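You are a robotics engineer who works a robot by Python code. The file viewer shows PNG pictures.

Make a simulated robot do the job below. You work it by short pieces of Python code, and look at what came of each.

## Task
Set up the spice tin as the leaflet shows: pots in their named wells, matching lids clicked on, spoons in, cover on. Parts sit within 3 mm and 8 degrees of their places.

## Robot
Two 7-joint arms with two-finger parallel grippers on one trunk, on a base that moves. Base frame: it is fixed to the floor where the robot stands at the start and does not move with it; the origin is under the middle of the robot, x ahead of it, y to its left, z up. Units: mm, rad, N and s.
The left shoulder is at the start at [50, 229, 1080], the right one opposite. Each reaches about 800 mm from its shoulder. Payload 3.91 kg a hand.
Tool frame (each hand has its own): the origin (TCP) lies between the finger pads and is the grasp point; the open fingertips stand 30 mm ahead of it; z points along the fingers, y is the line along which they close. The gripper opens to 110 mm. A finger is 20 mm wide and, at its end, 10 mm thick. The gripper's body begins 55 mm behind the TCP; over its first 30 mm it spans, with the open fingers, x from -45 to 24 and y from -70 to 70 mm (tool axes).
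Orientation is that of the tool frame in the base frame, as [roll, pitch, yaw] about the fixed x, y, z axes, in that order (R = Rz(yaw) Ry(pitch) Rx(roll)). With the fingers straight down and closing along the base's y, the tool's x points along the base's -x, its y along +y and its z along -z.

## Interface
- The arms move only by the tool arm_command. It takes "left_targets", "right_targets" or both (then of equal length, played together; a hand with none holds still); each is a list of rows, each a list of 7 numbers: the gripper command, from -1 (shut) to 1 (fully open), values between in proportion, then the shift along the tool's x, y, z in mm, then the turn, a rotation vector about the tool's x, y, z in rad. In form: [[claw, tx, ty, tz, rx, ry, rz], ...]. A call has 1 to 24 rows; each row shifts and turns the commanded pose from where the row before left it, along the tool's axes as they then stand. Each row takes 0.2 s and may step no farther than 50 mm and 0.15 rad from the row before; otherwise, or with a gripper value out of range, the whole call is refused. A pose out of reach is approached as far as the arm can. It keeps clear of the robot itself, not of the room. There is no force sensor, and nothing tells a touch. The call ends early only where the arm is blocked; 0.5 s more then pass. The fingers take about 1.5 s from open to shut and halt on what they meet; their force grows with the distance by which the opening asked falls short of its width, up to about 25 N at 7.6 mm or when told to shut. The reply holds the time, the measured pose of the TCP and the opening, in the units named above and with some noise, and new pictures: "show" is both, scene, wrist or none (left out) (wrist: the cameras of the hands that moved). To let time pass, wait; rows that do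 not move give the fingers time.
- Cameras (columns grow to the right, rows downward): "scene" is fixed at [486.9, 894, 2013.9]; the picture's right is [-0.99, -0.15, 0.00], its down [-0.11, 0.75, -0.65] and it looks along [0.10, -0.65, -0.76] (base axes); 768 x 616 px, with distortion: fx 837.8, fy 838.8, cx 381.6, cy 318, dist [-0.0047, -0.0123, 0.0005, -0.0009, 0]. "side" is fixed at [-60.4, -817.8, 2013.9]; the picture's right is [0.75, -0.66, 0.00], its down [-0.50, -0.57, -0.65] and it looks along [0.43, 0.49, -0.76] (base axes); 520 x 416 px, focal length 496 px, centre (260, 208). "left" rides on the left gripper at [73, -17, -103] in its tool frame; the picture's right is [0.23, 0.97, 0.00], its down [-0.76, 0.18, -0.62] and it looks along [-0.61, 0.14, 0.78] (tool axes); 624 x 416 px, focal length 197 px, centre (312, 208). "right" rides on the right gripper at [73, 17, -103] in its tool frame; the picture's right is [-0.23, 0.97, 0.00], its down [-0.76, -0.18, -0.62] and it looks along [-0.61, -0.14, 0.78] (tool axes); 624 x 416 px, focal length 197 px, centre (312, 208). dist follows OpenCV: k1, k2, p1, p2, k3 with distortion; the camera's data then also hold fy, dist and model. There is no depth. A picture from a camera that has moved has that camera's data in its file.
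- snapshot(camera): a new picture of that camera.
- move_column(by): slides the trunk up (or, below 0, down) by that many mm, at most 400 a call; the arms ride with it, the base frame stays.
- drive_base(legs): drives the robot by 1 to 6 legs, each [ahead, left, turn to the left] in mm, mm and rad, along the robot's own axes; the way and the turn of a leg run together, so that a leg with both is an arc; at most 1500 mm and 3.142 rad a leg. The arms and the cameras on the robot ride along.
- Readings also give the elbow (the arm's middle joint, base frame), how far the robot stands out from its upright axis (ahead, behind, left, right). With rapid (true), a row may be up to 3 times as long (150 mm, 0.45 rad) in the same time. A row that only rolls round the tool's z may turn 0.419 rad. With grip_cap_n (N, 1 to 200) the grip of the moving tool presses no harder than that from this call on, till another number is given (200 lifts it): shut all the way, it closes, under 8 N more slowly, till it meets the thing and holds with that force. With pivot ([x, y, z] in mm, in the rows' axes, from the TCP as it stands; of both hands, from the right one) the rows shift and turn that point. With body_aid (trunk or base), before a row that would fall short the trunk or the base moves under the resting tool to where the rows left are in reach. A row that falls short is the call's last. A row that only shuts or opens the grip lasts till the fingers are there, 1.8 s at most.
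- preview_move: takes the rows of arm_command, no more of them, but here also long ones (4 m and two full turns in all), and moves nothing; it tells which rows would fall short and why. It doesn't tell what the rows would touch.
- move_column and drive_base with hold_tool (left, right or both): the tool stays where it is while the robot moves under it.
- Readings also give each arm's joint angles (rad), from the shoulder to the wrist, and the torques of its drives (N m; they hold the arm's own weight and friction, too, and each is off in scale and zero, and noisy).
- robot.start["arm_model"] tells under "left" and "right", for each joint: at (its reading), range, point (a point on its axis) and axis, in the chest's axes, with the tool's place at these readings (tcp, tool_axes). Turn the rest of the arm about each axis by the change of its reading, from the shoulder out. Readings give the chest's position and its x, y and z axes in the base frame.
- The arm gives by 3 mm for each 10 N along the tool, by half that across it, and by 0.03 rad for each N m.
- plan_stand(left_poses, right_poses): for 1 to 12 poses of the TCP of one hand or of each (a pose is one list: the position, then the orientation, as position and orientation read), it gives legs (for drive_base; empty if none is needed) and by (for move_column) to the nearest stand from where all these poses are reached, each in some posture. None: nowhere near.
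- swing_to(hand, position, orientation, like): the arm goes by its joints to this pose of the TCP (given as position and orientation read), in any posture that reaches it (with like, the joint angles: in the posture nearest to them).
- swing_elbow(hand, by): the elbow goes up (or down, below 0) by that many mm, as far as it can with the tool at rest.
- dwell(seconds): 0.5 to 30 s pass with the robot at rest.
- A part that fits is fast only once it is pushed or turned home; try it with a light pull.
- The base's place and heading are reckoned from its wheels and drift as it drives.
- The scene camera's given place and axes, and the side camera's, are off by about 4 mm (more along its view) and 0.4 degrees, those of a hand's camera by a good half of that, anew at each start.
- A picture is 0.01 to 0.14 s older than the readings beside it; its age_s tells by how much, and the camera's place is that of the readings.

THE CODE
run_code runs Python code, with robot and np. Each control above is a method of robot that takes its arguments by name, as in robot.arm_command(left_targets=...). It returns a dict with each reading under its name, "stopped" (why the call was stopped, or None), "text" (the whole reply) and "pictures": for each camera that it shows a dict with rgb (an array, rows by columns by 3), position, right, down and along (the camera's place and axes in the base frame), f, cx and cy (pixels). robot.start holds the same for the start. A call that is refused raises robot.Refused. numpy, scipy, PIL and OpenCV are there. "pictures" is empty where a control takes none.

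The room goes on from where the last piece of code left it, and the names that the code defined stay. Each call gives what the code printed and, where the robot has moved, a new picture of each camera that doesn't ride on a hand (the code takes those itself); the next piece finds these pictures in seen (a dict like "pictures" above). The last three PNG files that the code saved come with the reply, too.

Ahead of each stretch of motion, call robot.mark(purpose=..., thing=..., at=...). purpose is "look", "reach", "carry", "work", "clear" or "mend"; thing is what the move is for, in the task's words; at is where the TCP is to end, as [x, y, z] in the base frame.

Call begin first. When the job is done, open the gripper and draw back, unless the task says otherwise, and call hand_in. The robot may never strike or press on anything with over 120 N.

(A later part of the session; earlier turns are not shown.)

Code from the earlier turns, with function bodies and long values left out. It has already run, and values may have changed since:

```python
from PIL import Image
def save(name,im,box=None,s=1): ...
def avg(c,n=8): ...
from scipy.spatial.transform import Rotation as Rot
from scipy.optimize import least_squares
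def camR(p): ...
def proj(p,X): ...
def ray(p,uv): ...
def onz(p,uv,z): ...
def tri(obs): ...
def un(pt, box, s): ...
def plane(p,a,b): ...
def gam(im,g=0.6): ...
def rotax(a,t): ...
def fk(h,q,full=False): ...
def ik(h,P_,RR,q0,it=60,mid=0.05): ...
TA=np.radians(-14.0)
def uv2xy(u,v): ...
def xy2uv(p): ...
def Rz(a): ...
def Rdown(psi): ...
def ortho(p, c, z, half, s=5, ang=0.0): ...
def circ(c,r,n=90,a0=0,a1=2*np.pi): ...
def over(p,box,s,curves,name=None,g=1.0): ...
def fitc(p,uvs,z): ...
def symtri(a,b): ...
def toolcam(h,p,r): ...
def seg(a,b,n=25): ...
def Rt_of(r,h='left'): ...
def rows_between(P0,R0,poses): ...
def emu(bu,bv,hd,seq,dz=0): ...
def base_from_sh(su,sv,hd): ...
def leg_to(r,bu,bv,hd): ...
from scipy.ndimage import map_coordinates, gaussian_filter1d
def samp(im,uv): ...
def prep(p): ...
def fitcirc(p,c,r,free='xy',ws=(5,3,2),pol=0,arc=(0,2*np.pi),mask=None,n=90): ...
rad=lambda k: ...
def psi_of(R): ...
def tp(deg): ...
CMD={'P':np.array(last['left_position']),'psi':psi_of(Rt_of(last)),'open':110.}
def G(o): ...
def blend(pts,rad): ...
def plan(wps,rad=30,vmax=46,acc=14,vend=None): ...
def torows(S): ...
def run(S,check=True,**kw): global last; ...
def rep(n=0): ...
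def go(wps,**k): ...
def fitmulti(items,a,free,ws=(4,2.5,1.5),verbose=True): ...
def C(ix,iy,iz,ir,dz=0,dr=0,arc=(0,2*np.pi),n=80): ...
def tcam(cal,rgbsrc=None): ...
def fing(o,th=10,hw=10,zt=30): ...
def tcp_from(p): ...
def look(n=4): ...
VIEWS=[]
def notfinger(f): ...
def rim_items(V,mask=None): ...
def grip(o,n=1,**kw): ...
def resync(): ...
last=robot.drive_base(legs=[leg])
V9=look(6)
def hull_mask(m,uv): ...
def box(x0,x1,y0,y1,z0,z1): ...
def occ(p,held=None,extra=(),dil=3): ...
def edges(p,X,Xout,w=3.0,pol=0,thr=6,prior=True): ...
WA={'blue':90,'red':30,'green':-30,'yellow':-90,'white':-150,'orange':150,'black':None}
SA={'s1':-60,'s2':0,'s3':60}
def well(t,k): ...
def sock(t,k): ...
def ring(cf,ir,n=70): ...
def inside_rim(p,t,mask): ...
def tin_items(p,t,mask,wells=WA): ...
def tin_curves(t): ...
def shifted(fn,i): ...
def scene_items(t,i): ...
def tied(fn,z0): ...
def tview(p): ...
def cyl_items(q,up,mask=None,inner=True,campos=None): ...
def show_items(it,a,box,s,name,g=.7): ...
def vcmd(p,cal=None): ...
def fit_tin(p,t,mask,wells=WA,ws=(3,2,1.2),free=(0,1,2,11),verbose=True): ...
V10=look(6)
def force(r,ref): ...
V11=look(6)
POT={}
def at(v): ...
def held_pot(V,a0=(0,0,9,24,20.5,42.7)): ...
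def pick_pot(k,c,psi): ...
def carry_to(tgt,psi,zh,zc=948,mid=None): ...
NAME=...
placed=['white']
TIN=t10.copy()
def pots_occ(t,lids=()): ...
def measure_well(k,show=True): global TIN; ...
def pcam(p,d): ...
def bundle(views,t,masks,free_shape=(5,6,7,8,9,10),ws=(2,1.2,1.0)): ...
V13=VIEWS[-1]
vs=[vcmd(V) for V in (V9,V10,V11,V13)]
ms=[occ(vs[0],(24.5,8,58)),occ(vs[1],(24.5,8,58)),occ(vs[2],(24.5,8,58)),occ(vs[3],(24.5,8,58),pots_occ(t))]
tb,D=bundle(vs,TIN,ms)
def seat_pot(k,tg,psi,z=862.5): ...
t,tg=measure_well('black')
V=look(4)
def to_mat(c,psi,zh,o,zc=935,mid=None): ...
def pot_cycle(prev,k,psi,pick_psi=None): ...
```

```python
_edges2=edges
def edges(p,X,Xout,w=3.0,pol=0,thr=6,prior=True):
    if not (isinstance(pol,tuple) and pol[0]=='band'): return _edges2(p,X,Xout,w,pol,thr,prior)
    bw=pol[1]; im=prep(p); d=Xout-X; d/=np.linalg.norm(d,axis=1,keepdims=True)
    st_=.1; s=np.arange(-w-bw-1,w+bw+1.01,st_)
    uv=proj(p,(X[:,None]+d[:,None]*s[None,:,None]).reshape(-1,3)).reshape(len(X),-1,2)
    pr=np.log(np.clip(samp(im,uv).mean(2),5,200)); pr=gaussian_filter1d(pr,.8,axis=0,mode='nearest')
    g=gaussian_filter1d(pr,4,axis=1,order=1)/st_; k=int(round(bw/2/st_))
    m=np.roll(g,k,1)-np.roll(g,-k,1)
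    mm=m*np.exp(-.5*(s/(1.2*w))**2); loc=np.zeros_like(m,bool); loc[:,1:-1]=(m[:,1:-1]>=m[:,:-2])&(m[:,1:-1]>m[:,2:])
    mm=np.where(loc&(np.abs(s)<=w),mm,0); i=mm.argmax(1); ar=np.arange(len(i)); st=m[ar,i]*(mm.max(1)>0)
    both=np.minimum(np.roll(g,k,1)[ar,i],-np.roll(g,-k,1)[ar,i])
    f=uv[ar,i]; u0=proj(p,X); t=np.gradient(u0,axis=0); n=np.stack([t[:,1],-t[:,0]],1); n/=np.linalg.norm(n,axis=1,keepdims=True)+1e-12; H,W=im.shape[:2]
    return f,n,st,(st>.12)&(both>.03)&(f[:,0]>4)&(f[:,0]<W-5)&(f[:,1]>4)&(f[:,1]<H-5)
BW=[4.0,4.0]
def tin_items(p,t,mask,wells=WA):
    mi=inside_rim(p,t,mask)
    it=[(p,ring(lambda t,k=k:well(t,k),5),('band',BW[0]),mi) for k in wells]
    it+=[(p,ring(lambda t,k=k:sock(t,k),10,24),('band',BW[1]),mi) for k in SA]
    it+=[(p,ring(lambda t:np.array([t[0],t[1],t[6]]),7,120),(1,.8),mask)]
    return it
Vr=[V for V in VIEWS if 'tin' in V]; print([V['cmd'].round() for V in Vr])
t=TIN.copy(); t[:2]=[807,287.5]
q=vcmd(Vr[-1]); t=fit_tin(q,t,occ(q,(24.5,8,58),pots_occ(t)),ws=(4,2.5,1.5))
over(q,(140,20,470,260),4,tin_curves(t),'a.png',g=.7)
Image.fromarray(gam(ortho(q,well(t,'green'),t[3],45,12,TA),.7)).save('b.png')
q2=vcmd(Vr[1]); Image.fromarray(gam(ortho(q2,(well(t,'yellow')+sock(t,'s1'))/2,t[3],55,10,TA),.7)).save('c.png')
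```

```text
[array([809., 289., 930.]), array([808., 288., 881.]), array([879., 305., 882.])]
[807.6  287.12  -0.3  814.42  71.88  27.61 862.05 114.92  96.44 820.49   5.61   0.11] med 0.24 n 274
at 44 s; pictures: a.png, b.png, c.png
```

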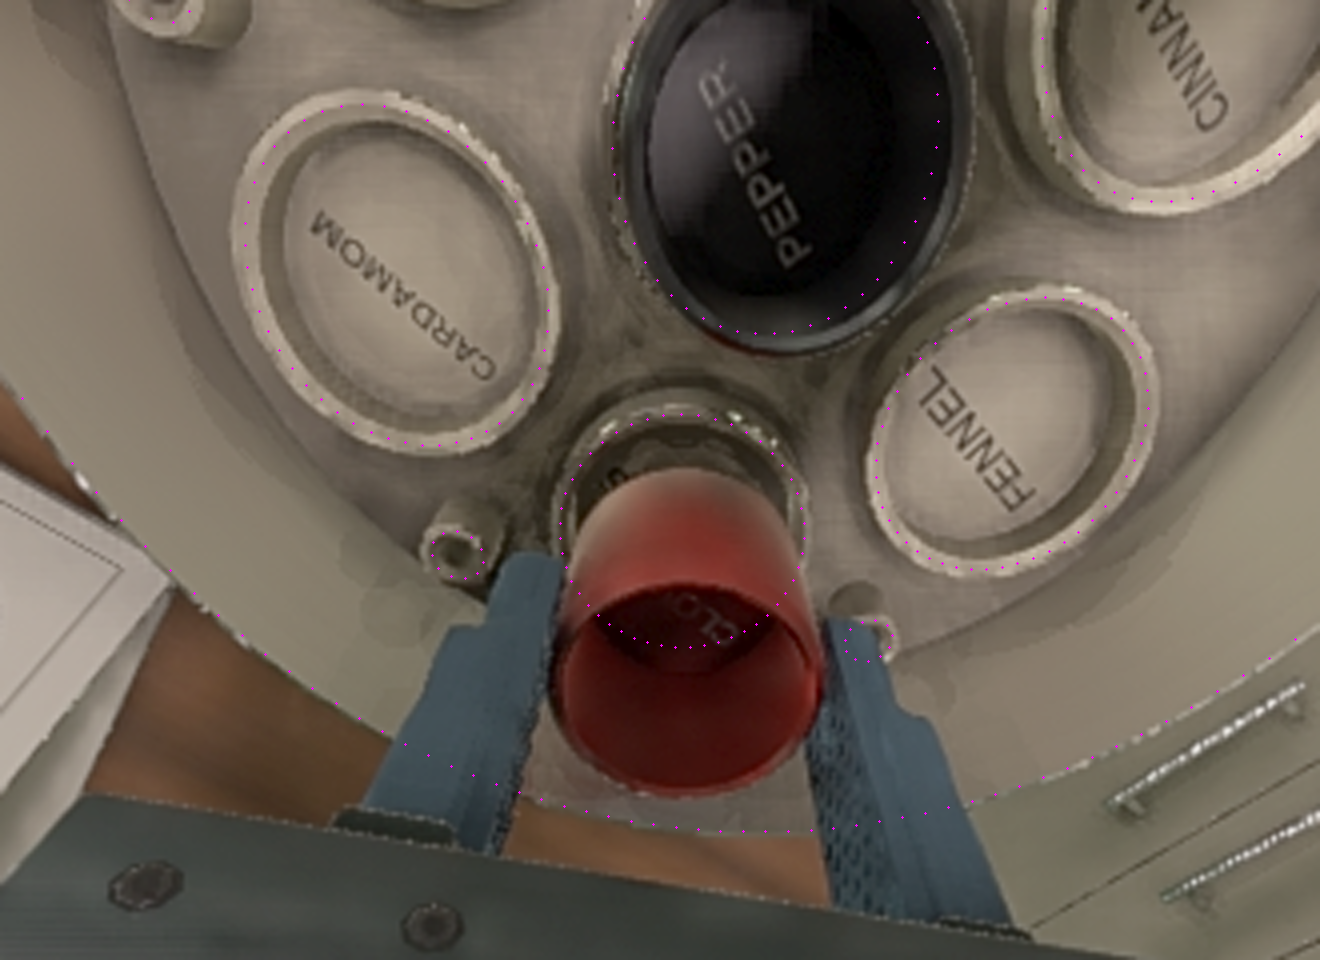

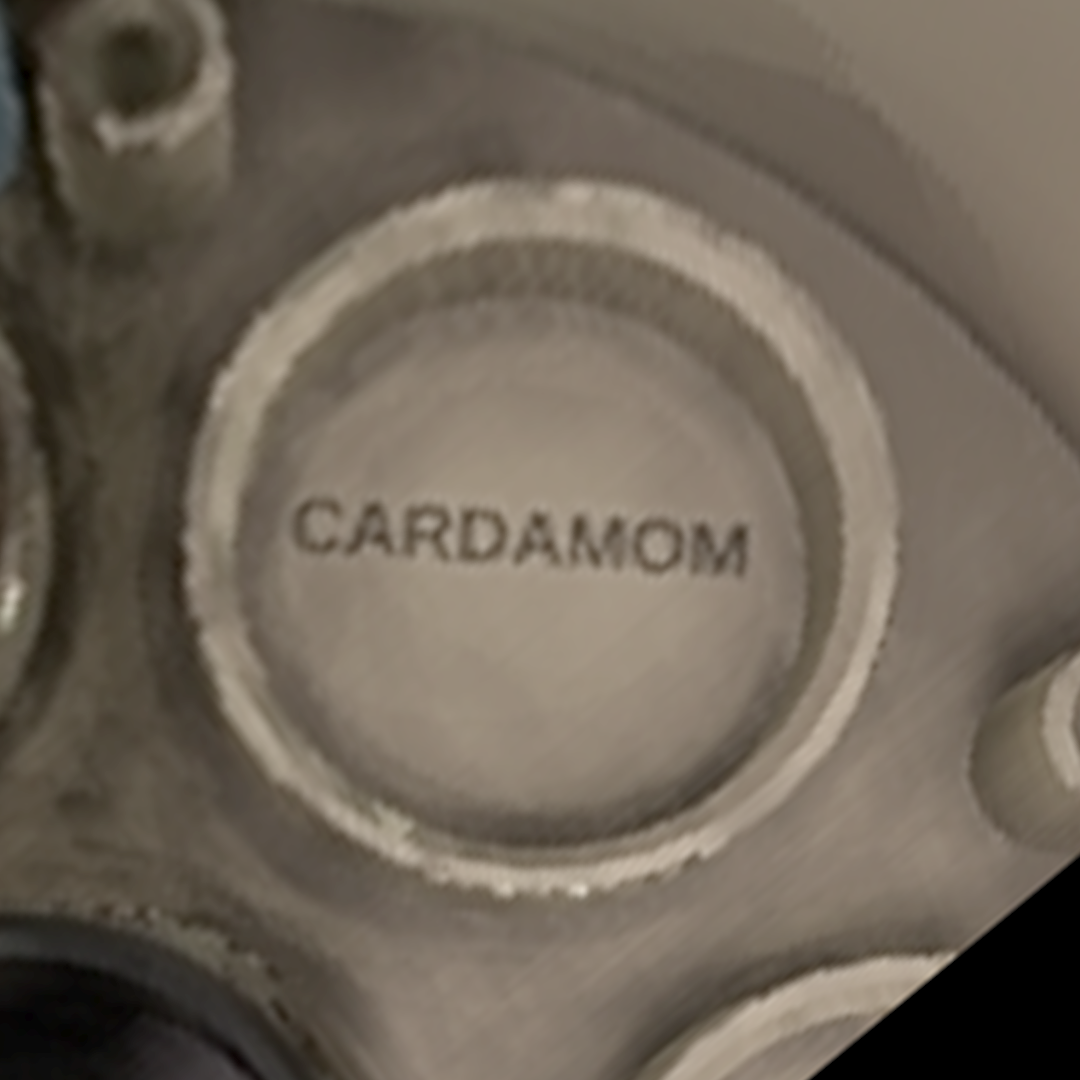

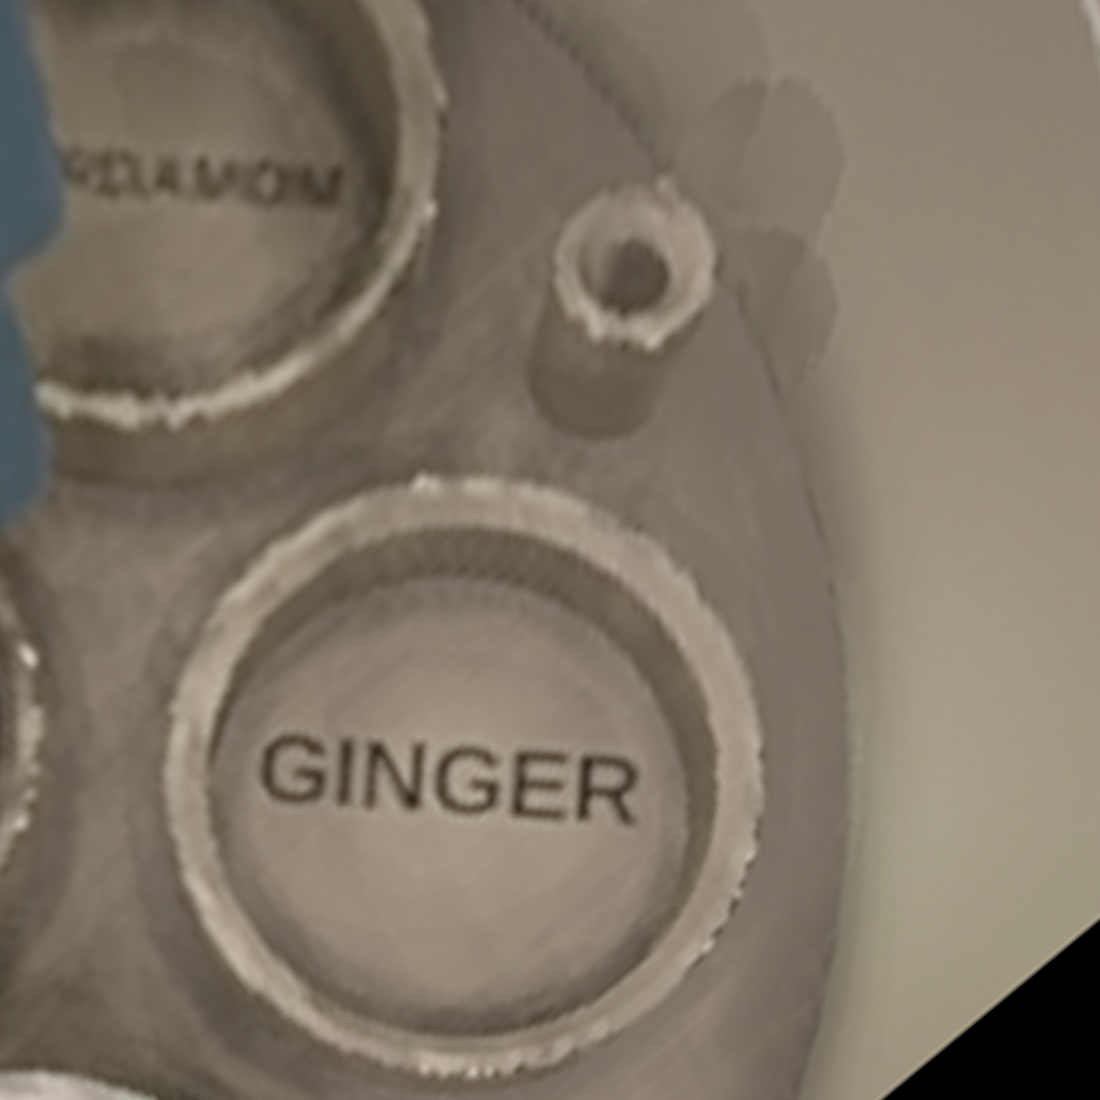

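```python
TIN[:3]=[807.7,287.5,-0.303]
def measure_well(k,show=True):
    V=look(6); a,it=held_pot(V); q=vcmd(V); t=TIN.copy()
    t=fit_tin(q,t,occ(q,(24.5,8,58),pots_occ(t)),ws=(5,3),free=(0,1))
    t=fit_tin(q,t,occ(q,(24.5,8,58),pots_occ(t)),ws=(2,1.2))
    off=Rdown(CMD['psi'])@np.array([a[0]-.3,a[1],0]); tg=well(t,k)-off
    print('tin',t[:4].round(3),'target',tg.round(1),'delta',(tg-CMD['P']).round(1))
    over(q,(140,20,470,260),4,tin_curves(t),'a.png',g=.7); V['tin']=t; V['placed']=list(placed)
    return t,tg
pot_cycle('red','yellow',tp(86.5))
```

```text
t=44.7 rows=1 cmd=[876.6 304.7 861.7] err=[0.3 2.1 1.7] rot=[-2.  1.  5.] open=58.9 elbow=[ 583.  357. 1083.] chest=[183.3, 5.5, 1079.4]
   q=[1.534, 1.895, -1.644, 1.223, -1.522, 1.473, -2.688] tau=[0.08, 0.19, 5.59, 0.63, -0.18, 0.08, 0.23]
t=48.7 rows=18 cmd=[ 636.9 -241.7  900. ] err=[-0.   1.   0.8] rot=[-0. -1. -2.] open=66.7 elbow=[ 702.   50. 1073.] chest=[183.6, 5.3, 1082.8]
   q=[1.524, 0.791, -1.487, 1.738, -1.597, 1.628, -0.028] tau=[12.3, 0.58, 5.78, 0.83, -0.2, -0.05, 0.14]
cam-cmd [ 1.9  2.4 -0.8] [-0.1 -0.9 -2.5]
[ 637.72 -241.92  856.     24.     20.5    42.7 ] med 0.36 n 210
[ 637.71 -242.07  856.4    24.     20.5    42.7 ] med 0.34 n 210
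t=49.9 rows=3 cmd=[ 637.7 -242.1  863.5] err=[-0.3 -0.6  0.7] rot=[-0. -1. -2.] open=63.6 elbow=[ 698.   52. 1060.] chest=[183.6, 5.2, 1082.8]
   q=[1.459, 0.787, -1.515, 1.726, -1.651, 1.564, -0.037] tau=[13.16, 0.45, 6.15, 0.89, -0.04, 0.04, 0.14]
cam-cmd [1.7 1.7 1.5] [ 1.3 -0.7 -3. ]
[-0.57  0.69  7.79 24.   20.5  42.7 ] med 0.25 n 203
t=51.0 rows=1 cmd=[ 637.7 -242.1  863.5] err=[-0.2 -0.7  0.8] rot=[-0. -1. -2.] open=47.8 elbow=[ 698.   52. 1060.] chest=[183.6, 5.2, 1082.8]
   q=[1.459, 0.787, -1.515, 1.724, -1.651, 1.564, -0.037] tau=[12.86, 0.55, 6.11, 1.31, -0.09, 0.04, 0.18]
t=54.8 rows=17 cmd=[785.8 218.9 882. ] err=[0.6 1.4 1.2] rot=[ 1. -1. -2.] open=47.8 elbow=[ 534.  386. 1077.] chest=[183.9, 5.5, 1080.9]
   q=[1.59, 2.073, -1.604, 1.817, -1.587, 1.559, -1.229] tau=[-0.47, -0.61, 6.09, 1.1, -0.1, 0.02, 0.21]
cam-cmd [ 0.7  3.3 -0. ] [ 2.1 -2.4 -4. ]
[-0.51 -0.14  7.86 24.   20.5  42.7 ] med 0.28 n 191
[808.48 288.63  -0.3  814.42  71.88  27.61 862.05 114.92  96.44 820.49   5.61   0.  ] med 0.8 n 119
[807.86 288.64  -0.3  814.42  71.88  27.61 862.05 114.92  96.44 820.49   5.61   1.44] med 0.25 n 102
tin [807.862 288.639  -0.3   815.86 ] target [786.3 219.2 815.9] delta [  0.5   0.3 -66.1]
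t=55.7 rows=3 cmd=[786.3 219.2 861.7] err=[0.6 0.6 1. ] rot=[-4. -2. -3.] open=47.8 elbow=[ 537.  384. 1074.] chest=[184.2, 4.9, 1082.8]
   q=[1.625, 2.073, -1.689, 1.812, -1.613, 1.504, -1.232] tau=[-1.44, -0.35, 5.15, 0.45, -0.51, 0.33, 0.24]
force [ 0.8  -1.6   2.46 -0.01 -0.24]
cam-cmd [ 0.6  1.9 -0.3] [-3.9 -3.1 -3.5]
at 56 s; pictures: scene, side, c.png, a.png, b.png
```

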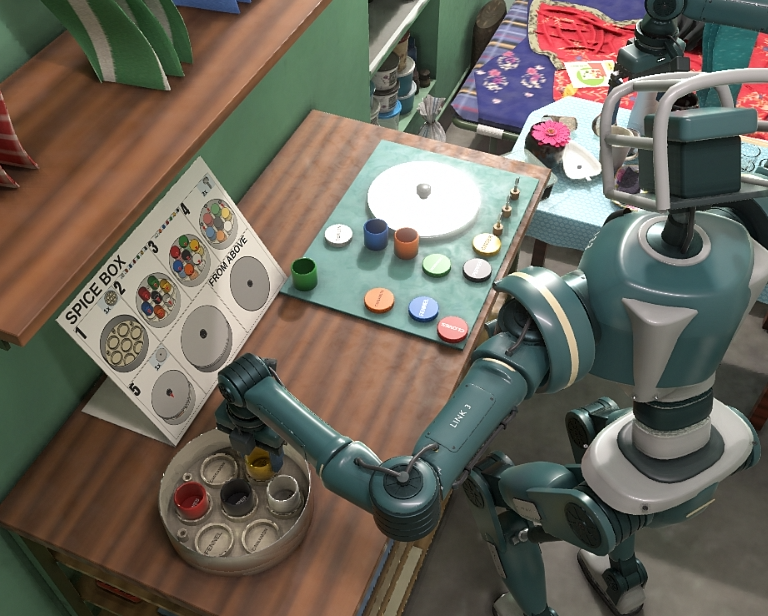

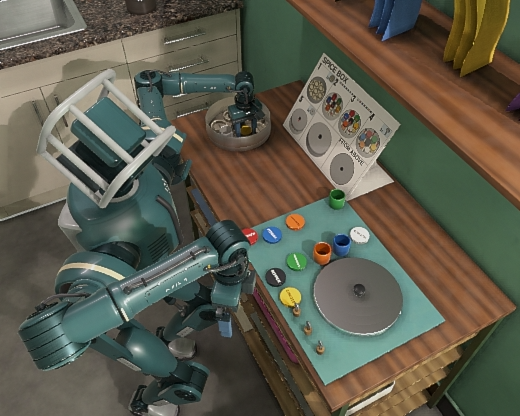

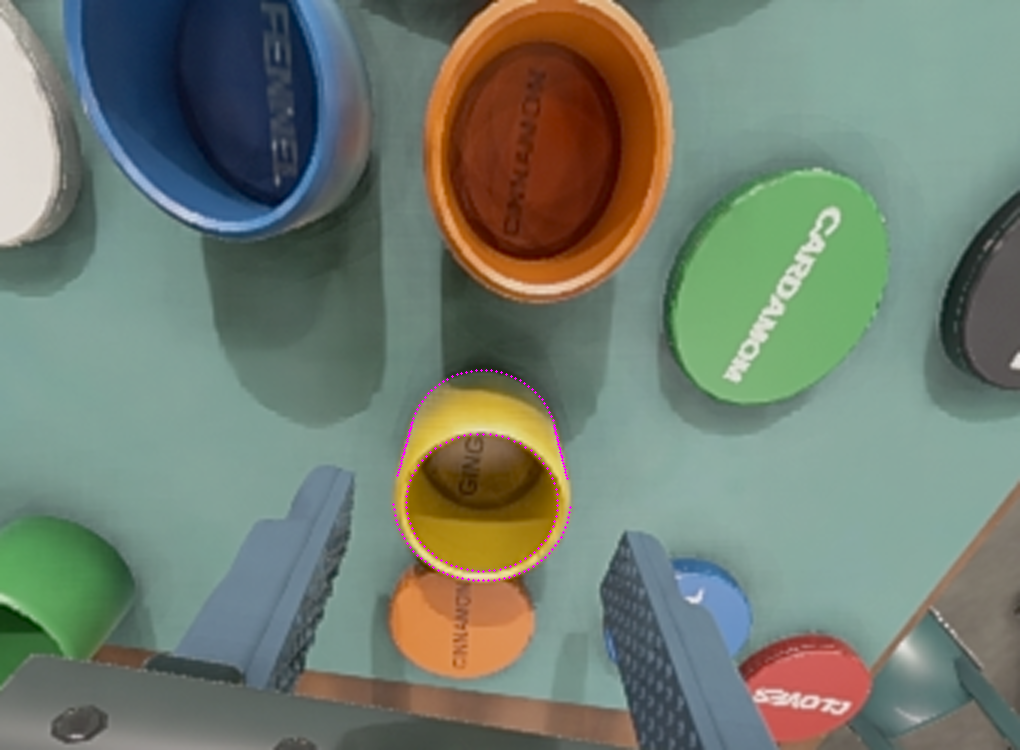

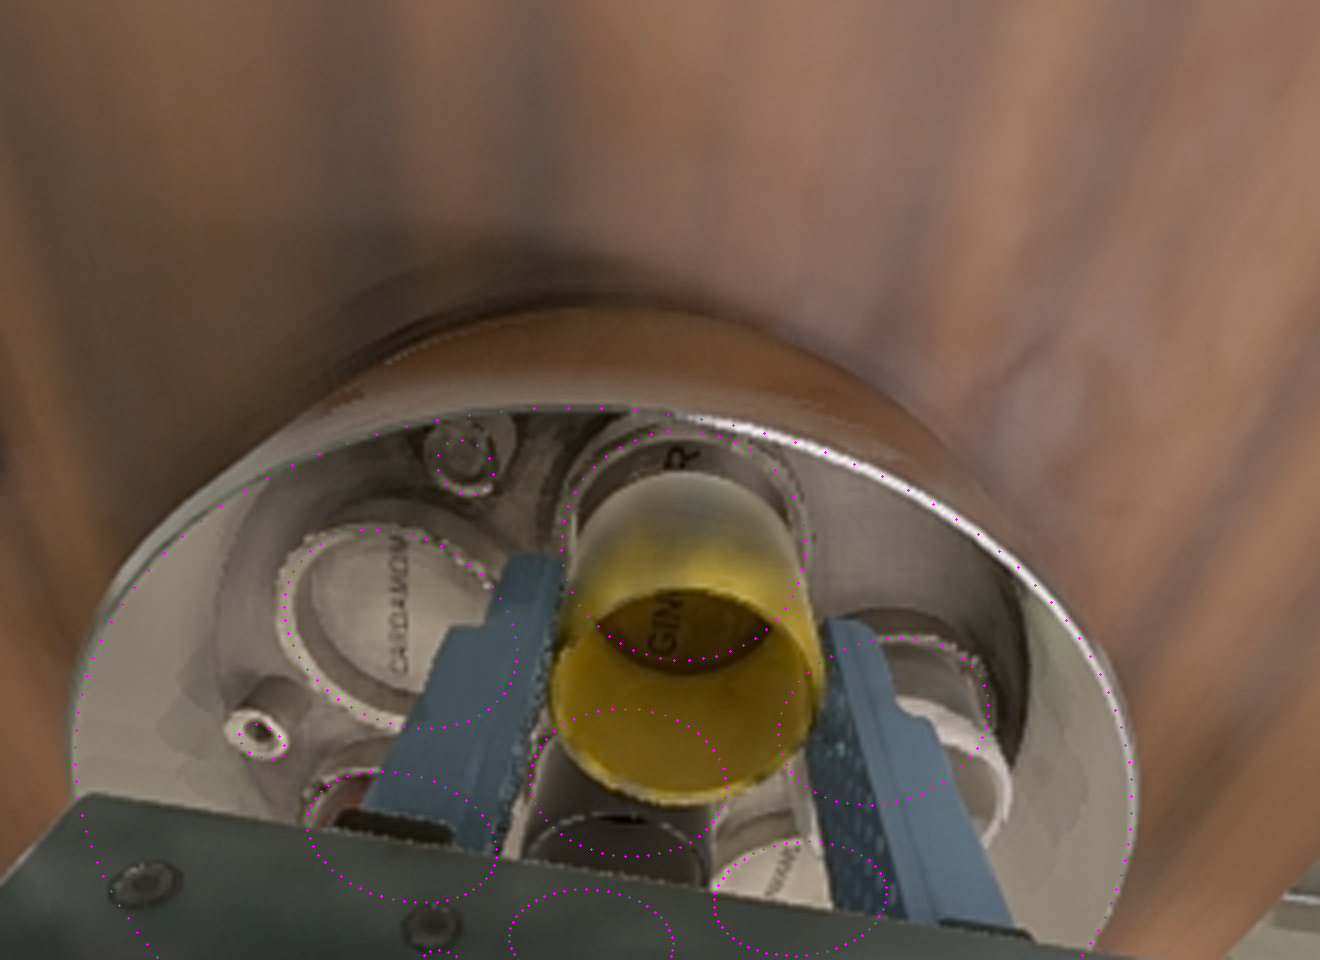

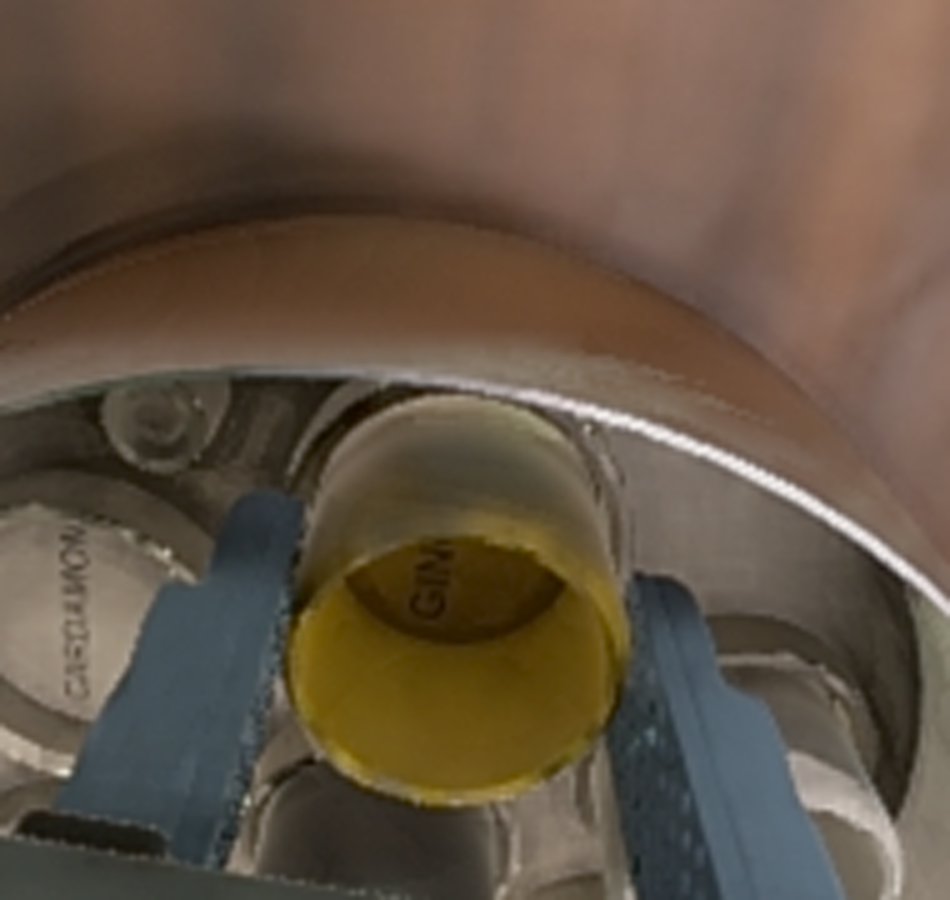

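```python
pot_cycle('yellow','orange',tp(146.5))
```

```text
t=56.9 rows=1 cmd=[786.3 219.2 861.7] err=[0.6 0.8 0.8] rot=[-1. -3.  5.] open=58.6 elbow=[ 537.  384. 1074.] chest=[184.2, 5.1, 1082.8]
   q=[1.625, 2.072, -1.689, 1.812, -1.613, 1.504, -1.222] tau=[-0.76, -1.06, 5.9, 1.03, -0.07, 0.0, 0.22]
t=60.7 rows=17 cmd=[ 618.  -315.5  900. ] err=[-0.2 -0.6 -0.2] rot=[ 1. -1.  0.] open=67.7 elbow=[ 675.  -21. 1084.] chest=[183.2, 5.5, 1081.9]
   q=[1.566, 0.541, -1.539, 1.471, -1.578, 1.602, 1.009] tau=[14.72, 0.54, 6.13, 0.98, -0.18, 0.01, 0.23]
cam-cmd [ 0.1  1.3 -1.2] [ 0.7 -2.8  1.8]
[ 619.18 -315.52  856.     24.     20.5    42.7 ] med 0.61 n 210
[ 619.63 -315.61  857.27   24.     20.5    42.7 ] med 0.29 n 208
t=61.7 rows=3 cmd=[ 619.6 -315.6  863.5] err=[ 0.5 -1.7  0.6] rot=[3. 0. 0.] open=63.8 elbow=[ 676.  -23. 1063.] chest=[183.3, 5.5, 1081.8]
   q=[1.508, 0.539, -1.564, 1.457, -1.621, 1.541, 0.998] tau=[14.6, -0.43, 5.91, 0.62, -0.2, -0.01, 0.13]
cam-cmd [0.9 0.9 0. ] [ 1.1 -2.1  1.6]
[-1.11  0.03  8.93 24.   20.5  42.7 ] med 0.34 n 200
t=62.8 rows=1 cmd=[ 619.6 -315.6  863.5] err=[ 0.6 -1.9  0.6] rot=[ 1. -1.  0.] open=47.8 elbow=[ 676.  -23. 1063.] chest=[183.3, 5.5, 1081.8]
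   q=[1.508, 0.538, -1.564, 1.456, -1.621, 1.541, 0.998] tau=[14.9, 0.16, 6.05, 1.0, -0.08, 0.03, 0.17]
t=67.4 rows=21 cmd=[758.5 340.4 882. ] err=[-1.  -0.3  0.3] rot=[3. 0. 0.] open=47.8 elbow=[ 465.  410. 1078.] chest=[182.7, 5.0, 1080.6]
   q=[1.587, 2.311, -1.597, 1.709, -1.585, 1.559, -0.524] tau=[-3.4, 0.3, 6.14, 1.07, -0.13, -0.07, 0.18]
cam-cmd [-0.8  1.1 -0.5] [-0.8 -2.   4.7]
[-1.23  0.05  8.16 24.   20.5  42.7 ] med 0.24 n 187
[809.01 289.59  -0.3  814.42  71.88  27.61 862.05 114.92  96.44 820.49   5.61   0.  ] med 0.76 n 165
[809.32 289.41  -0.3  814.42  71.88  27.61 862.05 114.92  96.44 820.49   5.61   0.07] med 0.2 n 115
tin [809.316 289.408  -0.298 814.487] target [761.4 341.  814.5] delta [  2.9   0.6 -67.5]
t=68.5 rows=3 cmd=[761.4 341.  861.7] err=[0.9 0.3 1.5] rot=[ 1. -1.  0.] open=47.8 elbow=[ 468.  406. 1074.] chest=[182.7, 4.9, 1080.6]
   q=[1.595, 2.299, -1.658, 1.689, -1.597, 1.501, -0.529] tau=[-3.75, -0.56, 5.79, 0.57, -0.15, 0.09, 0.18]
force [-0.75 -1.55  0.81  0.35 -0.28]
cam-cmd [1.5 2.  0.5] [-0.  -2.6  1.3]
at 68 s; pictures: scene, side, c.png, a.png, b.png
```

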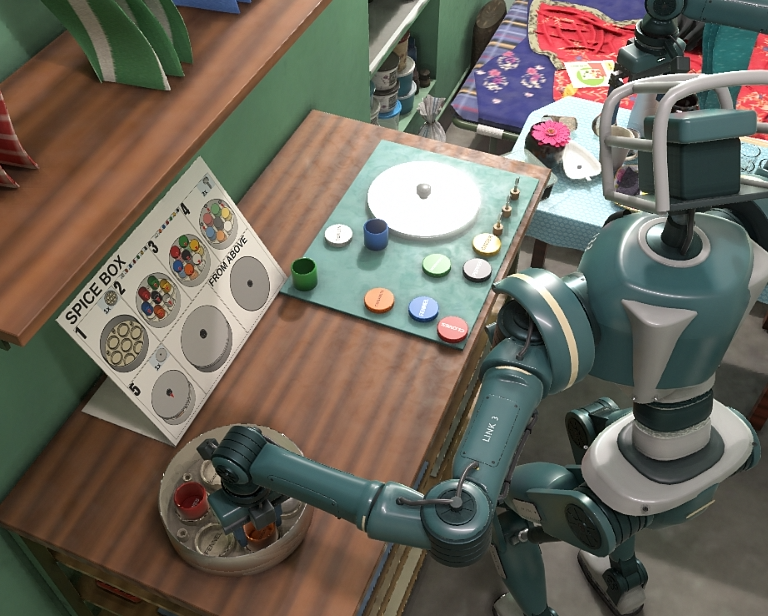

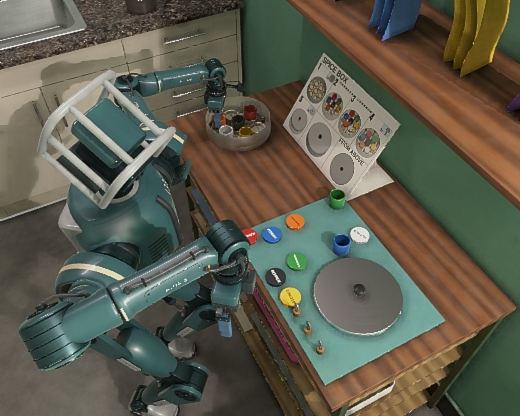

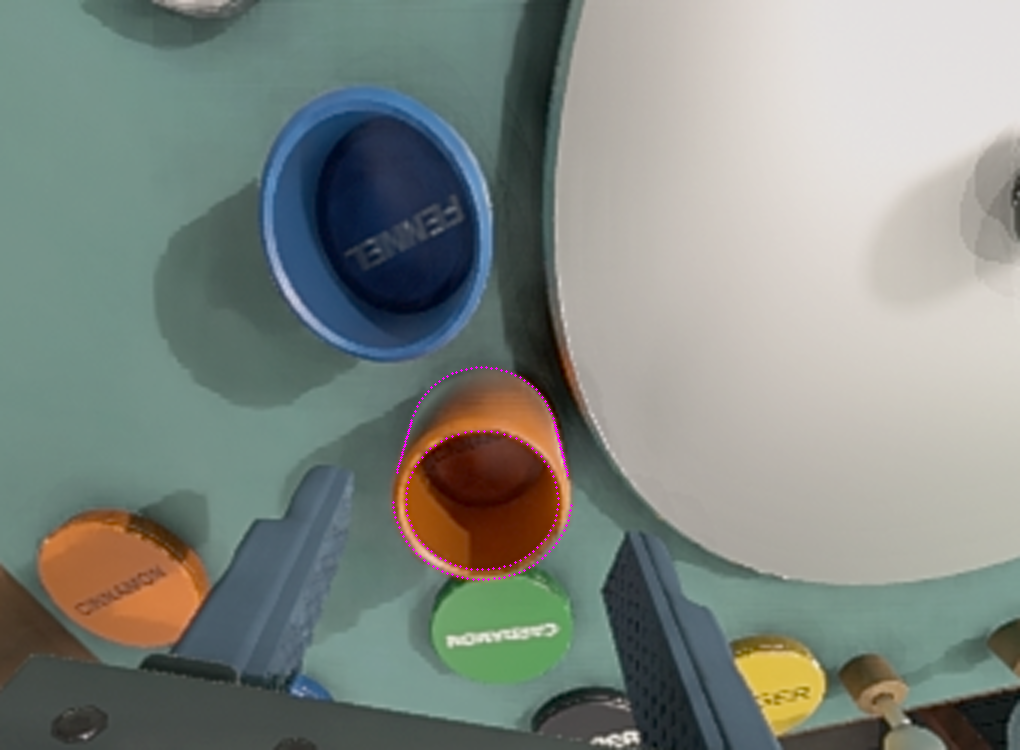

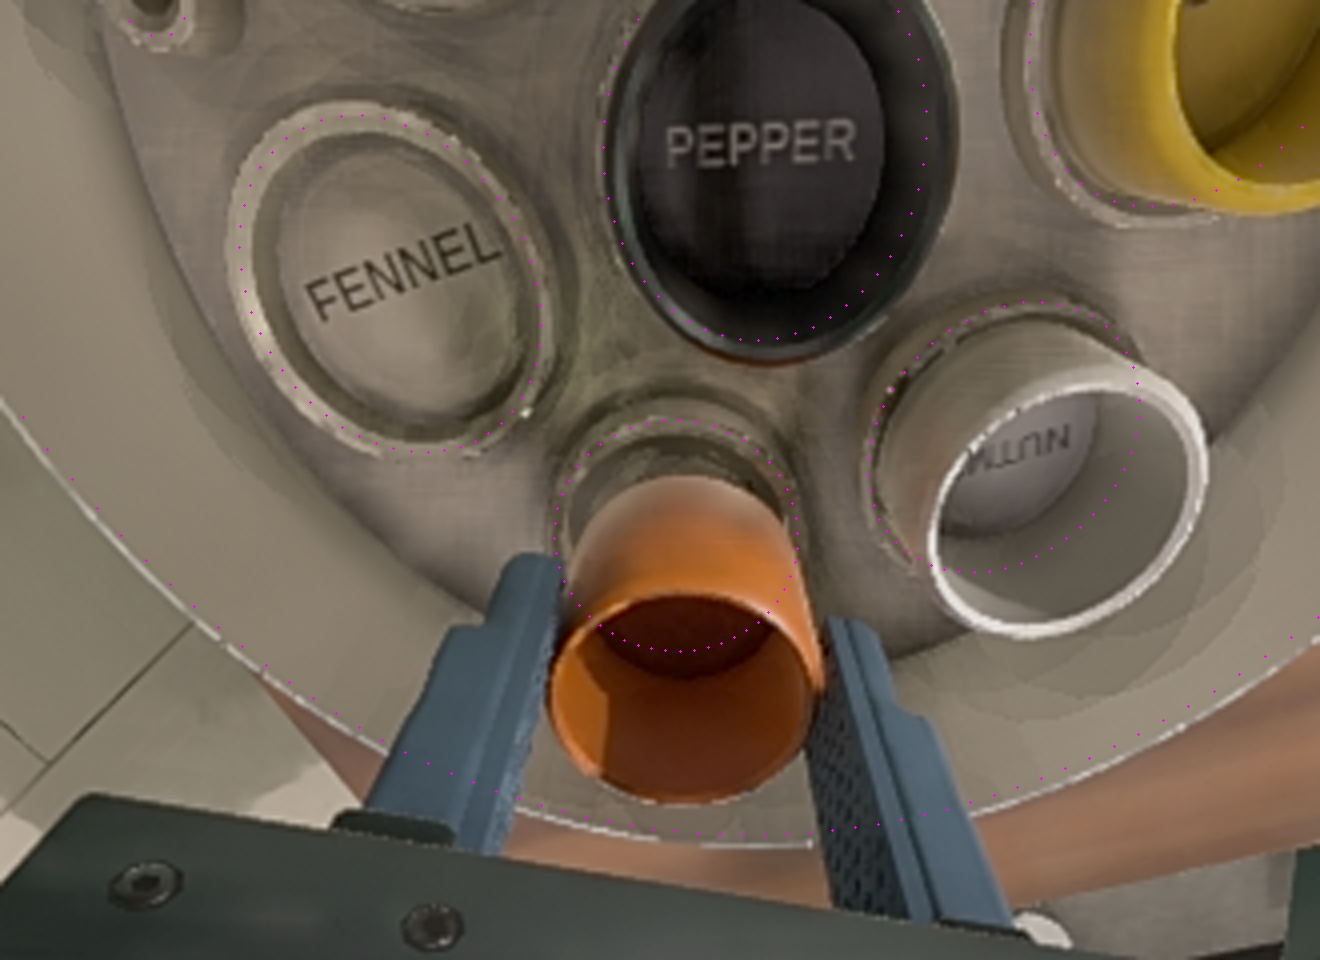

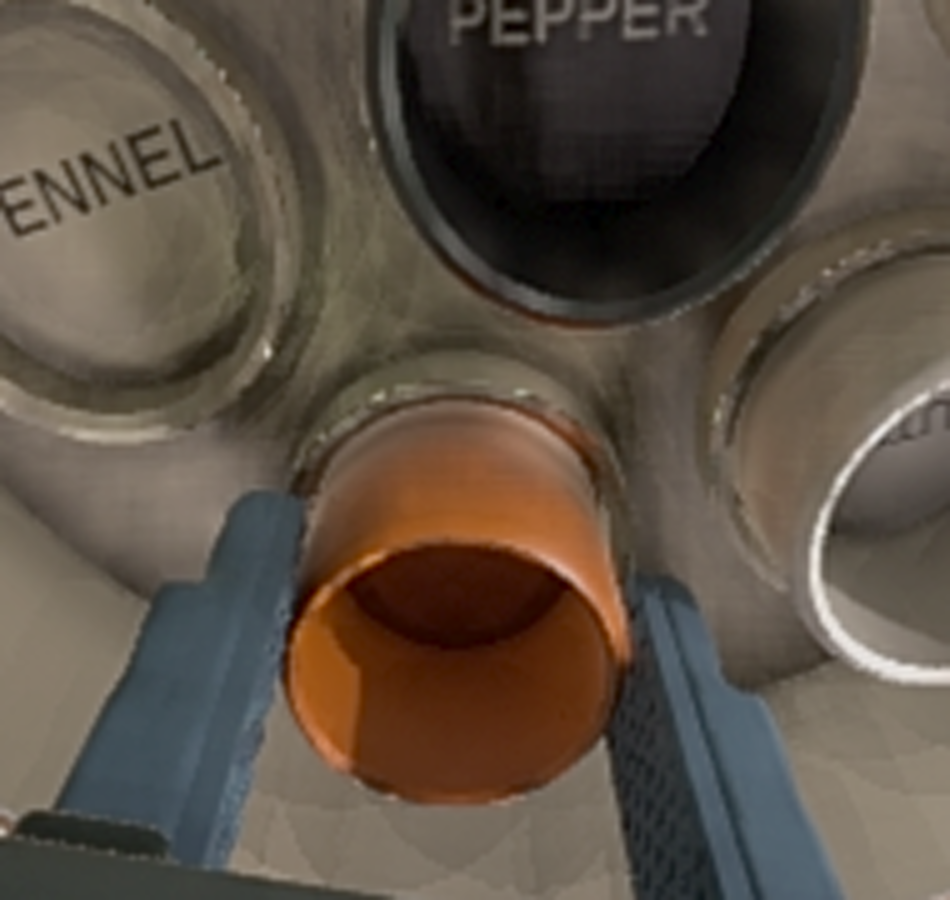

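```python
TIN[:2]=[809,289]
pot_cycle('orange','green',tp(146.5))
```

```text
t=69.0 rows=1 cmd=[761.4 341.  861.7] err=[0.9 0.5 1.3] rot=[ 1. -1.  0.] open=59.0 elbow=[ 468.  406. 1074.] chest=[182.7, 4.9, 1080.6]
   q=[1.595, 2.299, -1.66, 1.689, -1.597, 1.501, -0.529] tau=[-4.03, -0.44, 5.97, 0.75, -0.08, 0.03, 0.18]
t=72.8 rows=17 cmd=[ 801.2 -204.8  900. ] err=[ 1.  -0.2 -1.6] rot=[ 5. -4.  3.] open=67.8 elbow=[ 701.   80. 1073.] chest=[182.7, 4.9, 1080.2]
   q=[1.513, 0.874, -1.445, 1.279, -1.634, 1.642, 0.482] tau=[13.69, 0.94, 5.53, 1.39, -0.22, -0.04, 0.21]
cam-cmd [ 0.4  1.6 -2.5] [ 4.9 -5.3  3.6]
[ 804.91 -203.2   856.     24.     20.5    42.7 ] med 0.59 n 210
[ 805.   -203.32  856.57   24.     20.5    42.7 ] med 0.36 n 208
t=73.7 rows=3 cmd=[ 805.  -203.3  863.5] err=[3.5 0.8 0.2] rot=[ 5. -4.  3.] open=64.9 elbow=[ 702.   79. 1056.] chest=[182.7, 4.9, 1080.2]
   q=[1.452, 0.873, -1.459, 1.257, -1.655, 1.573, 0.459] tau=[13.63, 1.37, 5.69, 1.43, -0.2, -0.06, 0.22]
cam-cmd [ 1.9  1.8 -0.4] [ 4.9 -4.7  3.7]
[-0.42  1.12  7.1  24.   20.5  42.7 ] med 0.26 n 206
t=74.8 rows=1 cmd=[ 805.  -203.3  863.5] err=[3.5 0.9 0.2] rot=[ 5. -4.  3.] open=47.9 elbow=[ 702.   77. 1058.] chest=[182.7, 4.9, 1080.2]
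   q=[1.452, 0.874, -1.459, 1.258, -1.655, 1.571, 0.461] tau=[14.01, 0.97, 5.66, 1.18, -0.13, 0.05, 0.18]
t=78.5 rows=16 cmd=[857.2 236.1 882. ] err=[ 0.4 -0.5  1.2] rot=[2. 1. 3.] open=47.9 elbow=[ 583.  356. 1085.] chest=[182.7, 5.0, 1080.7]
   q=[1.501, 1.892, -1.557, 1.459, -1.543, 1.524, -0.354] tau=[0.96, 0.95, 5.88, 0.95, -0.06, -0.05, 0.24]
cam-cmd [ 1.   2.8 -1. ] [-2.3 -0.5  1.6]
[-0.38 -0.15  7.15 24.   20.5  42.7 ] med 0.2 n 201
[807.48 288.13  -0.3  814.42  71.88  27.61 862.05 114.92  96.44 820.49   5.61   0.  ] med 0.94 n 89
[807.65 288.16  -0.31 814.42  71.88  27.61 862.05 114.92  96.44 820.49   5.61   2.97] med 0.29 n 81
tin [807.655 288.163  -0.306 817.387] target [856.5 234.5 817.4] delta [ -0.7  -1.6 -64.6]
t=79.4 rows=3 cmd=[856.5 234.5 861.7] err=[ 1.7 -0.4  0.1] rot=[ 3. -5.  2.] open=47.9 elbow=[ 584.  355. 1086.] chest=[182.8, 4.9, 1080.8]
   q=[1.484, 1.888, -1.606, 1.466, -1.532, 1.452, -0.344] tau=[0.26, 1.11, 5.19, 0.57, 0.19, 0.5, 0.2]
force [ 1.49  0.33  0.46  0.37 -0.11]
cam-cmd [1.1 1.6 0.5] [-0.5 -6.1  2.8]
at 79 s; pictures: scene, side, c.png, a.png, b.png
```

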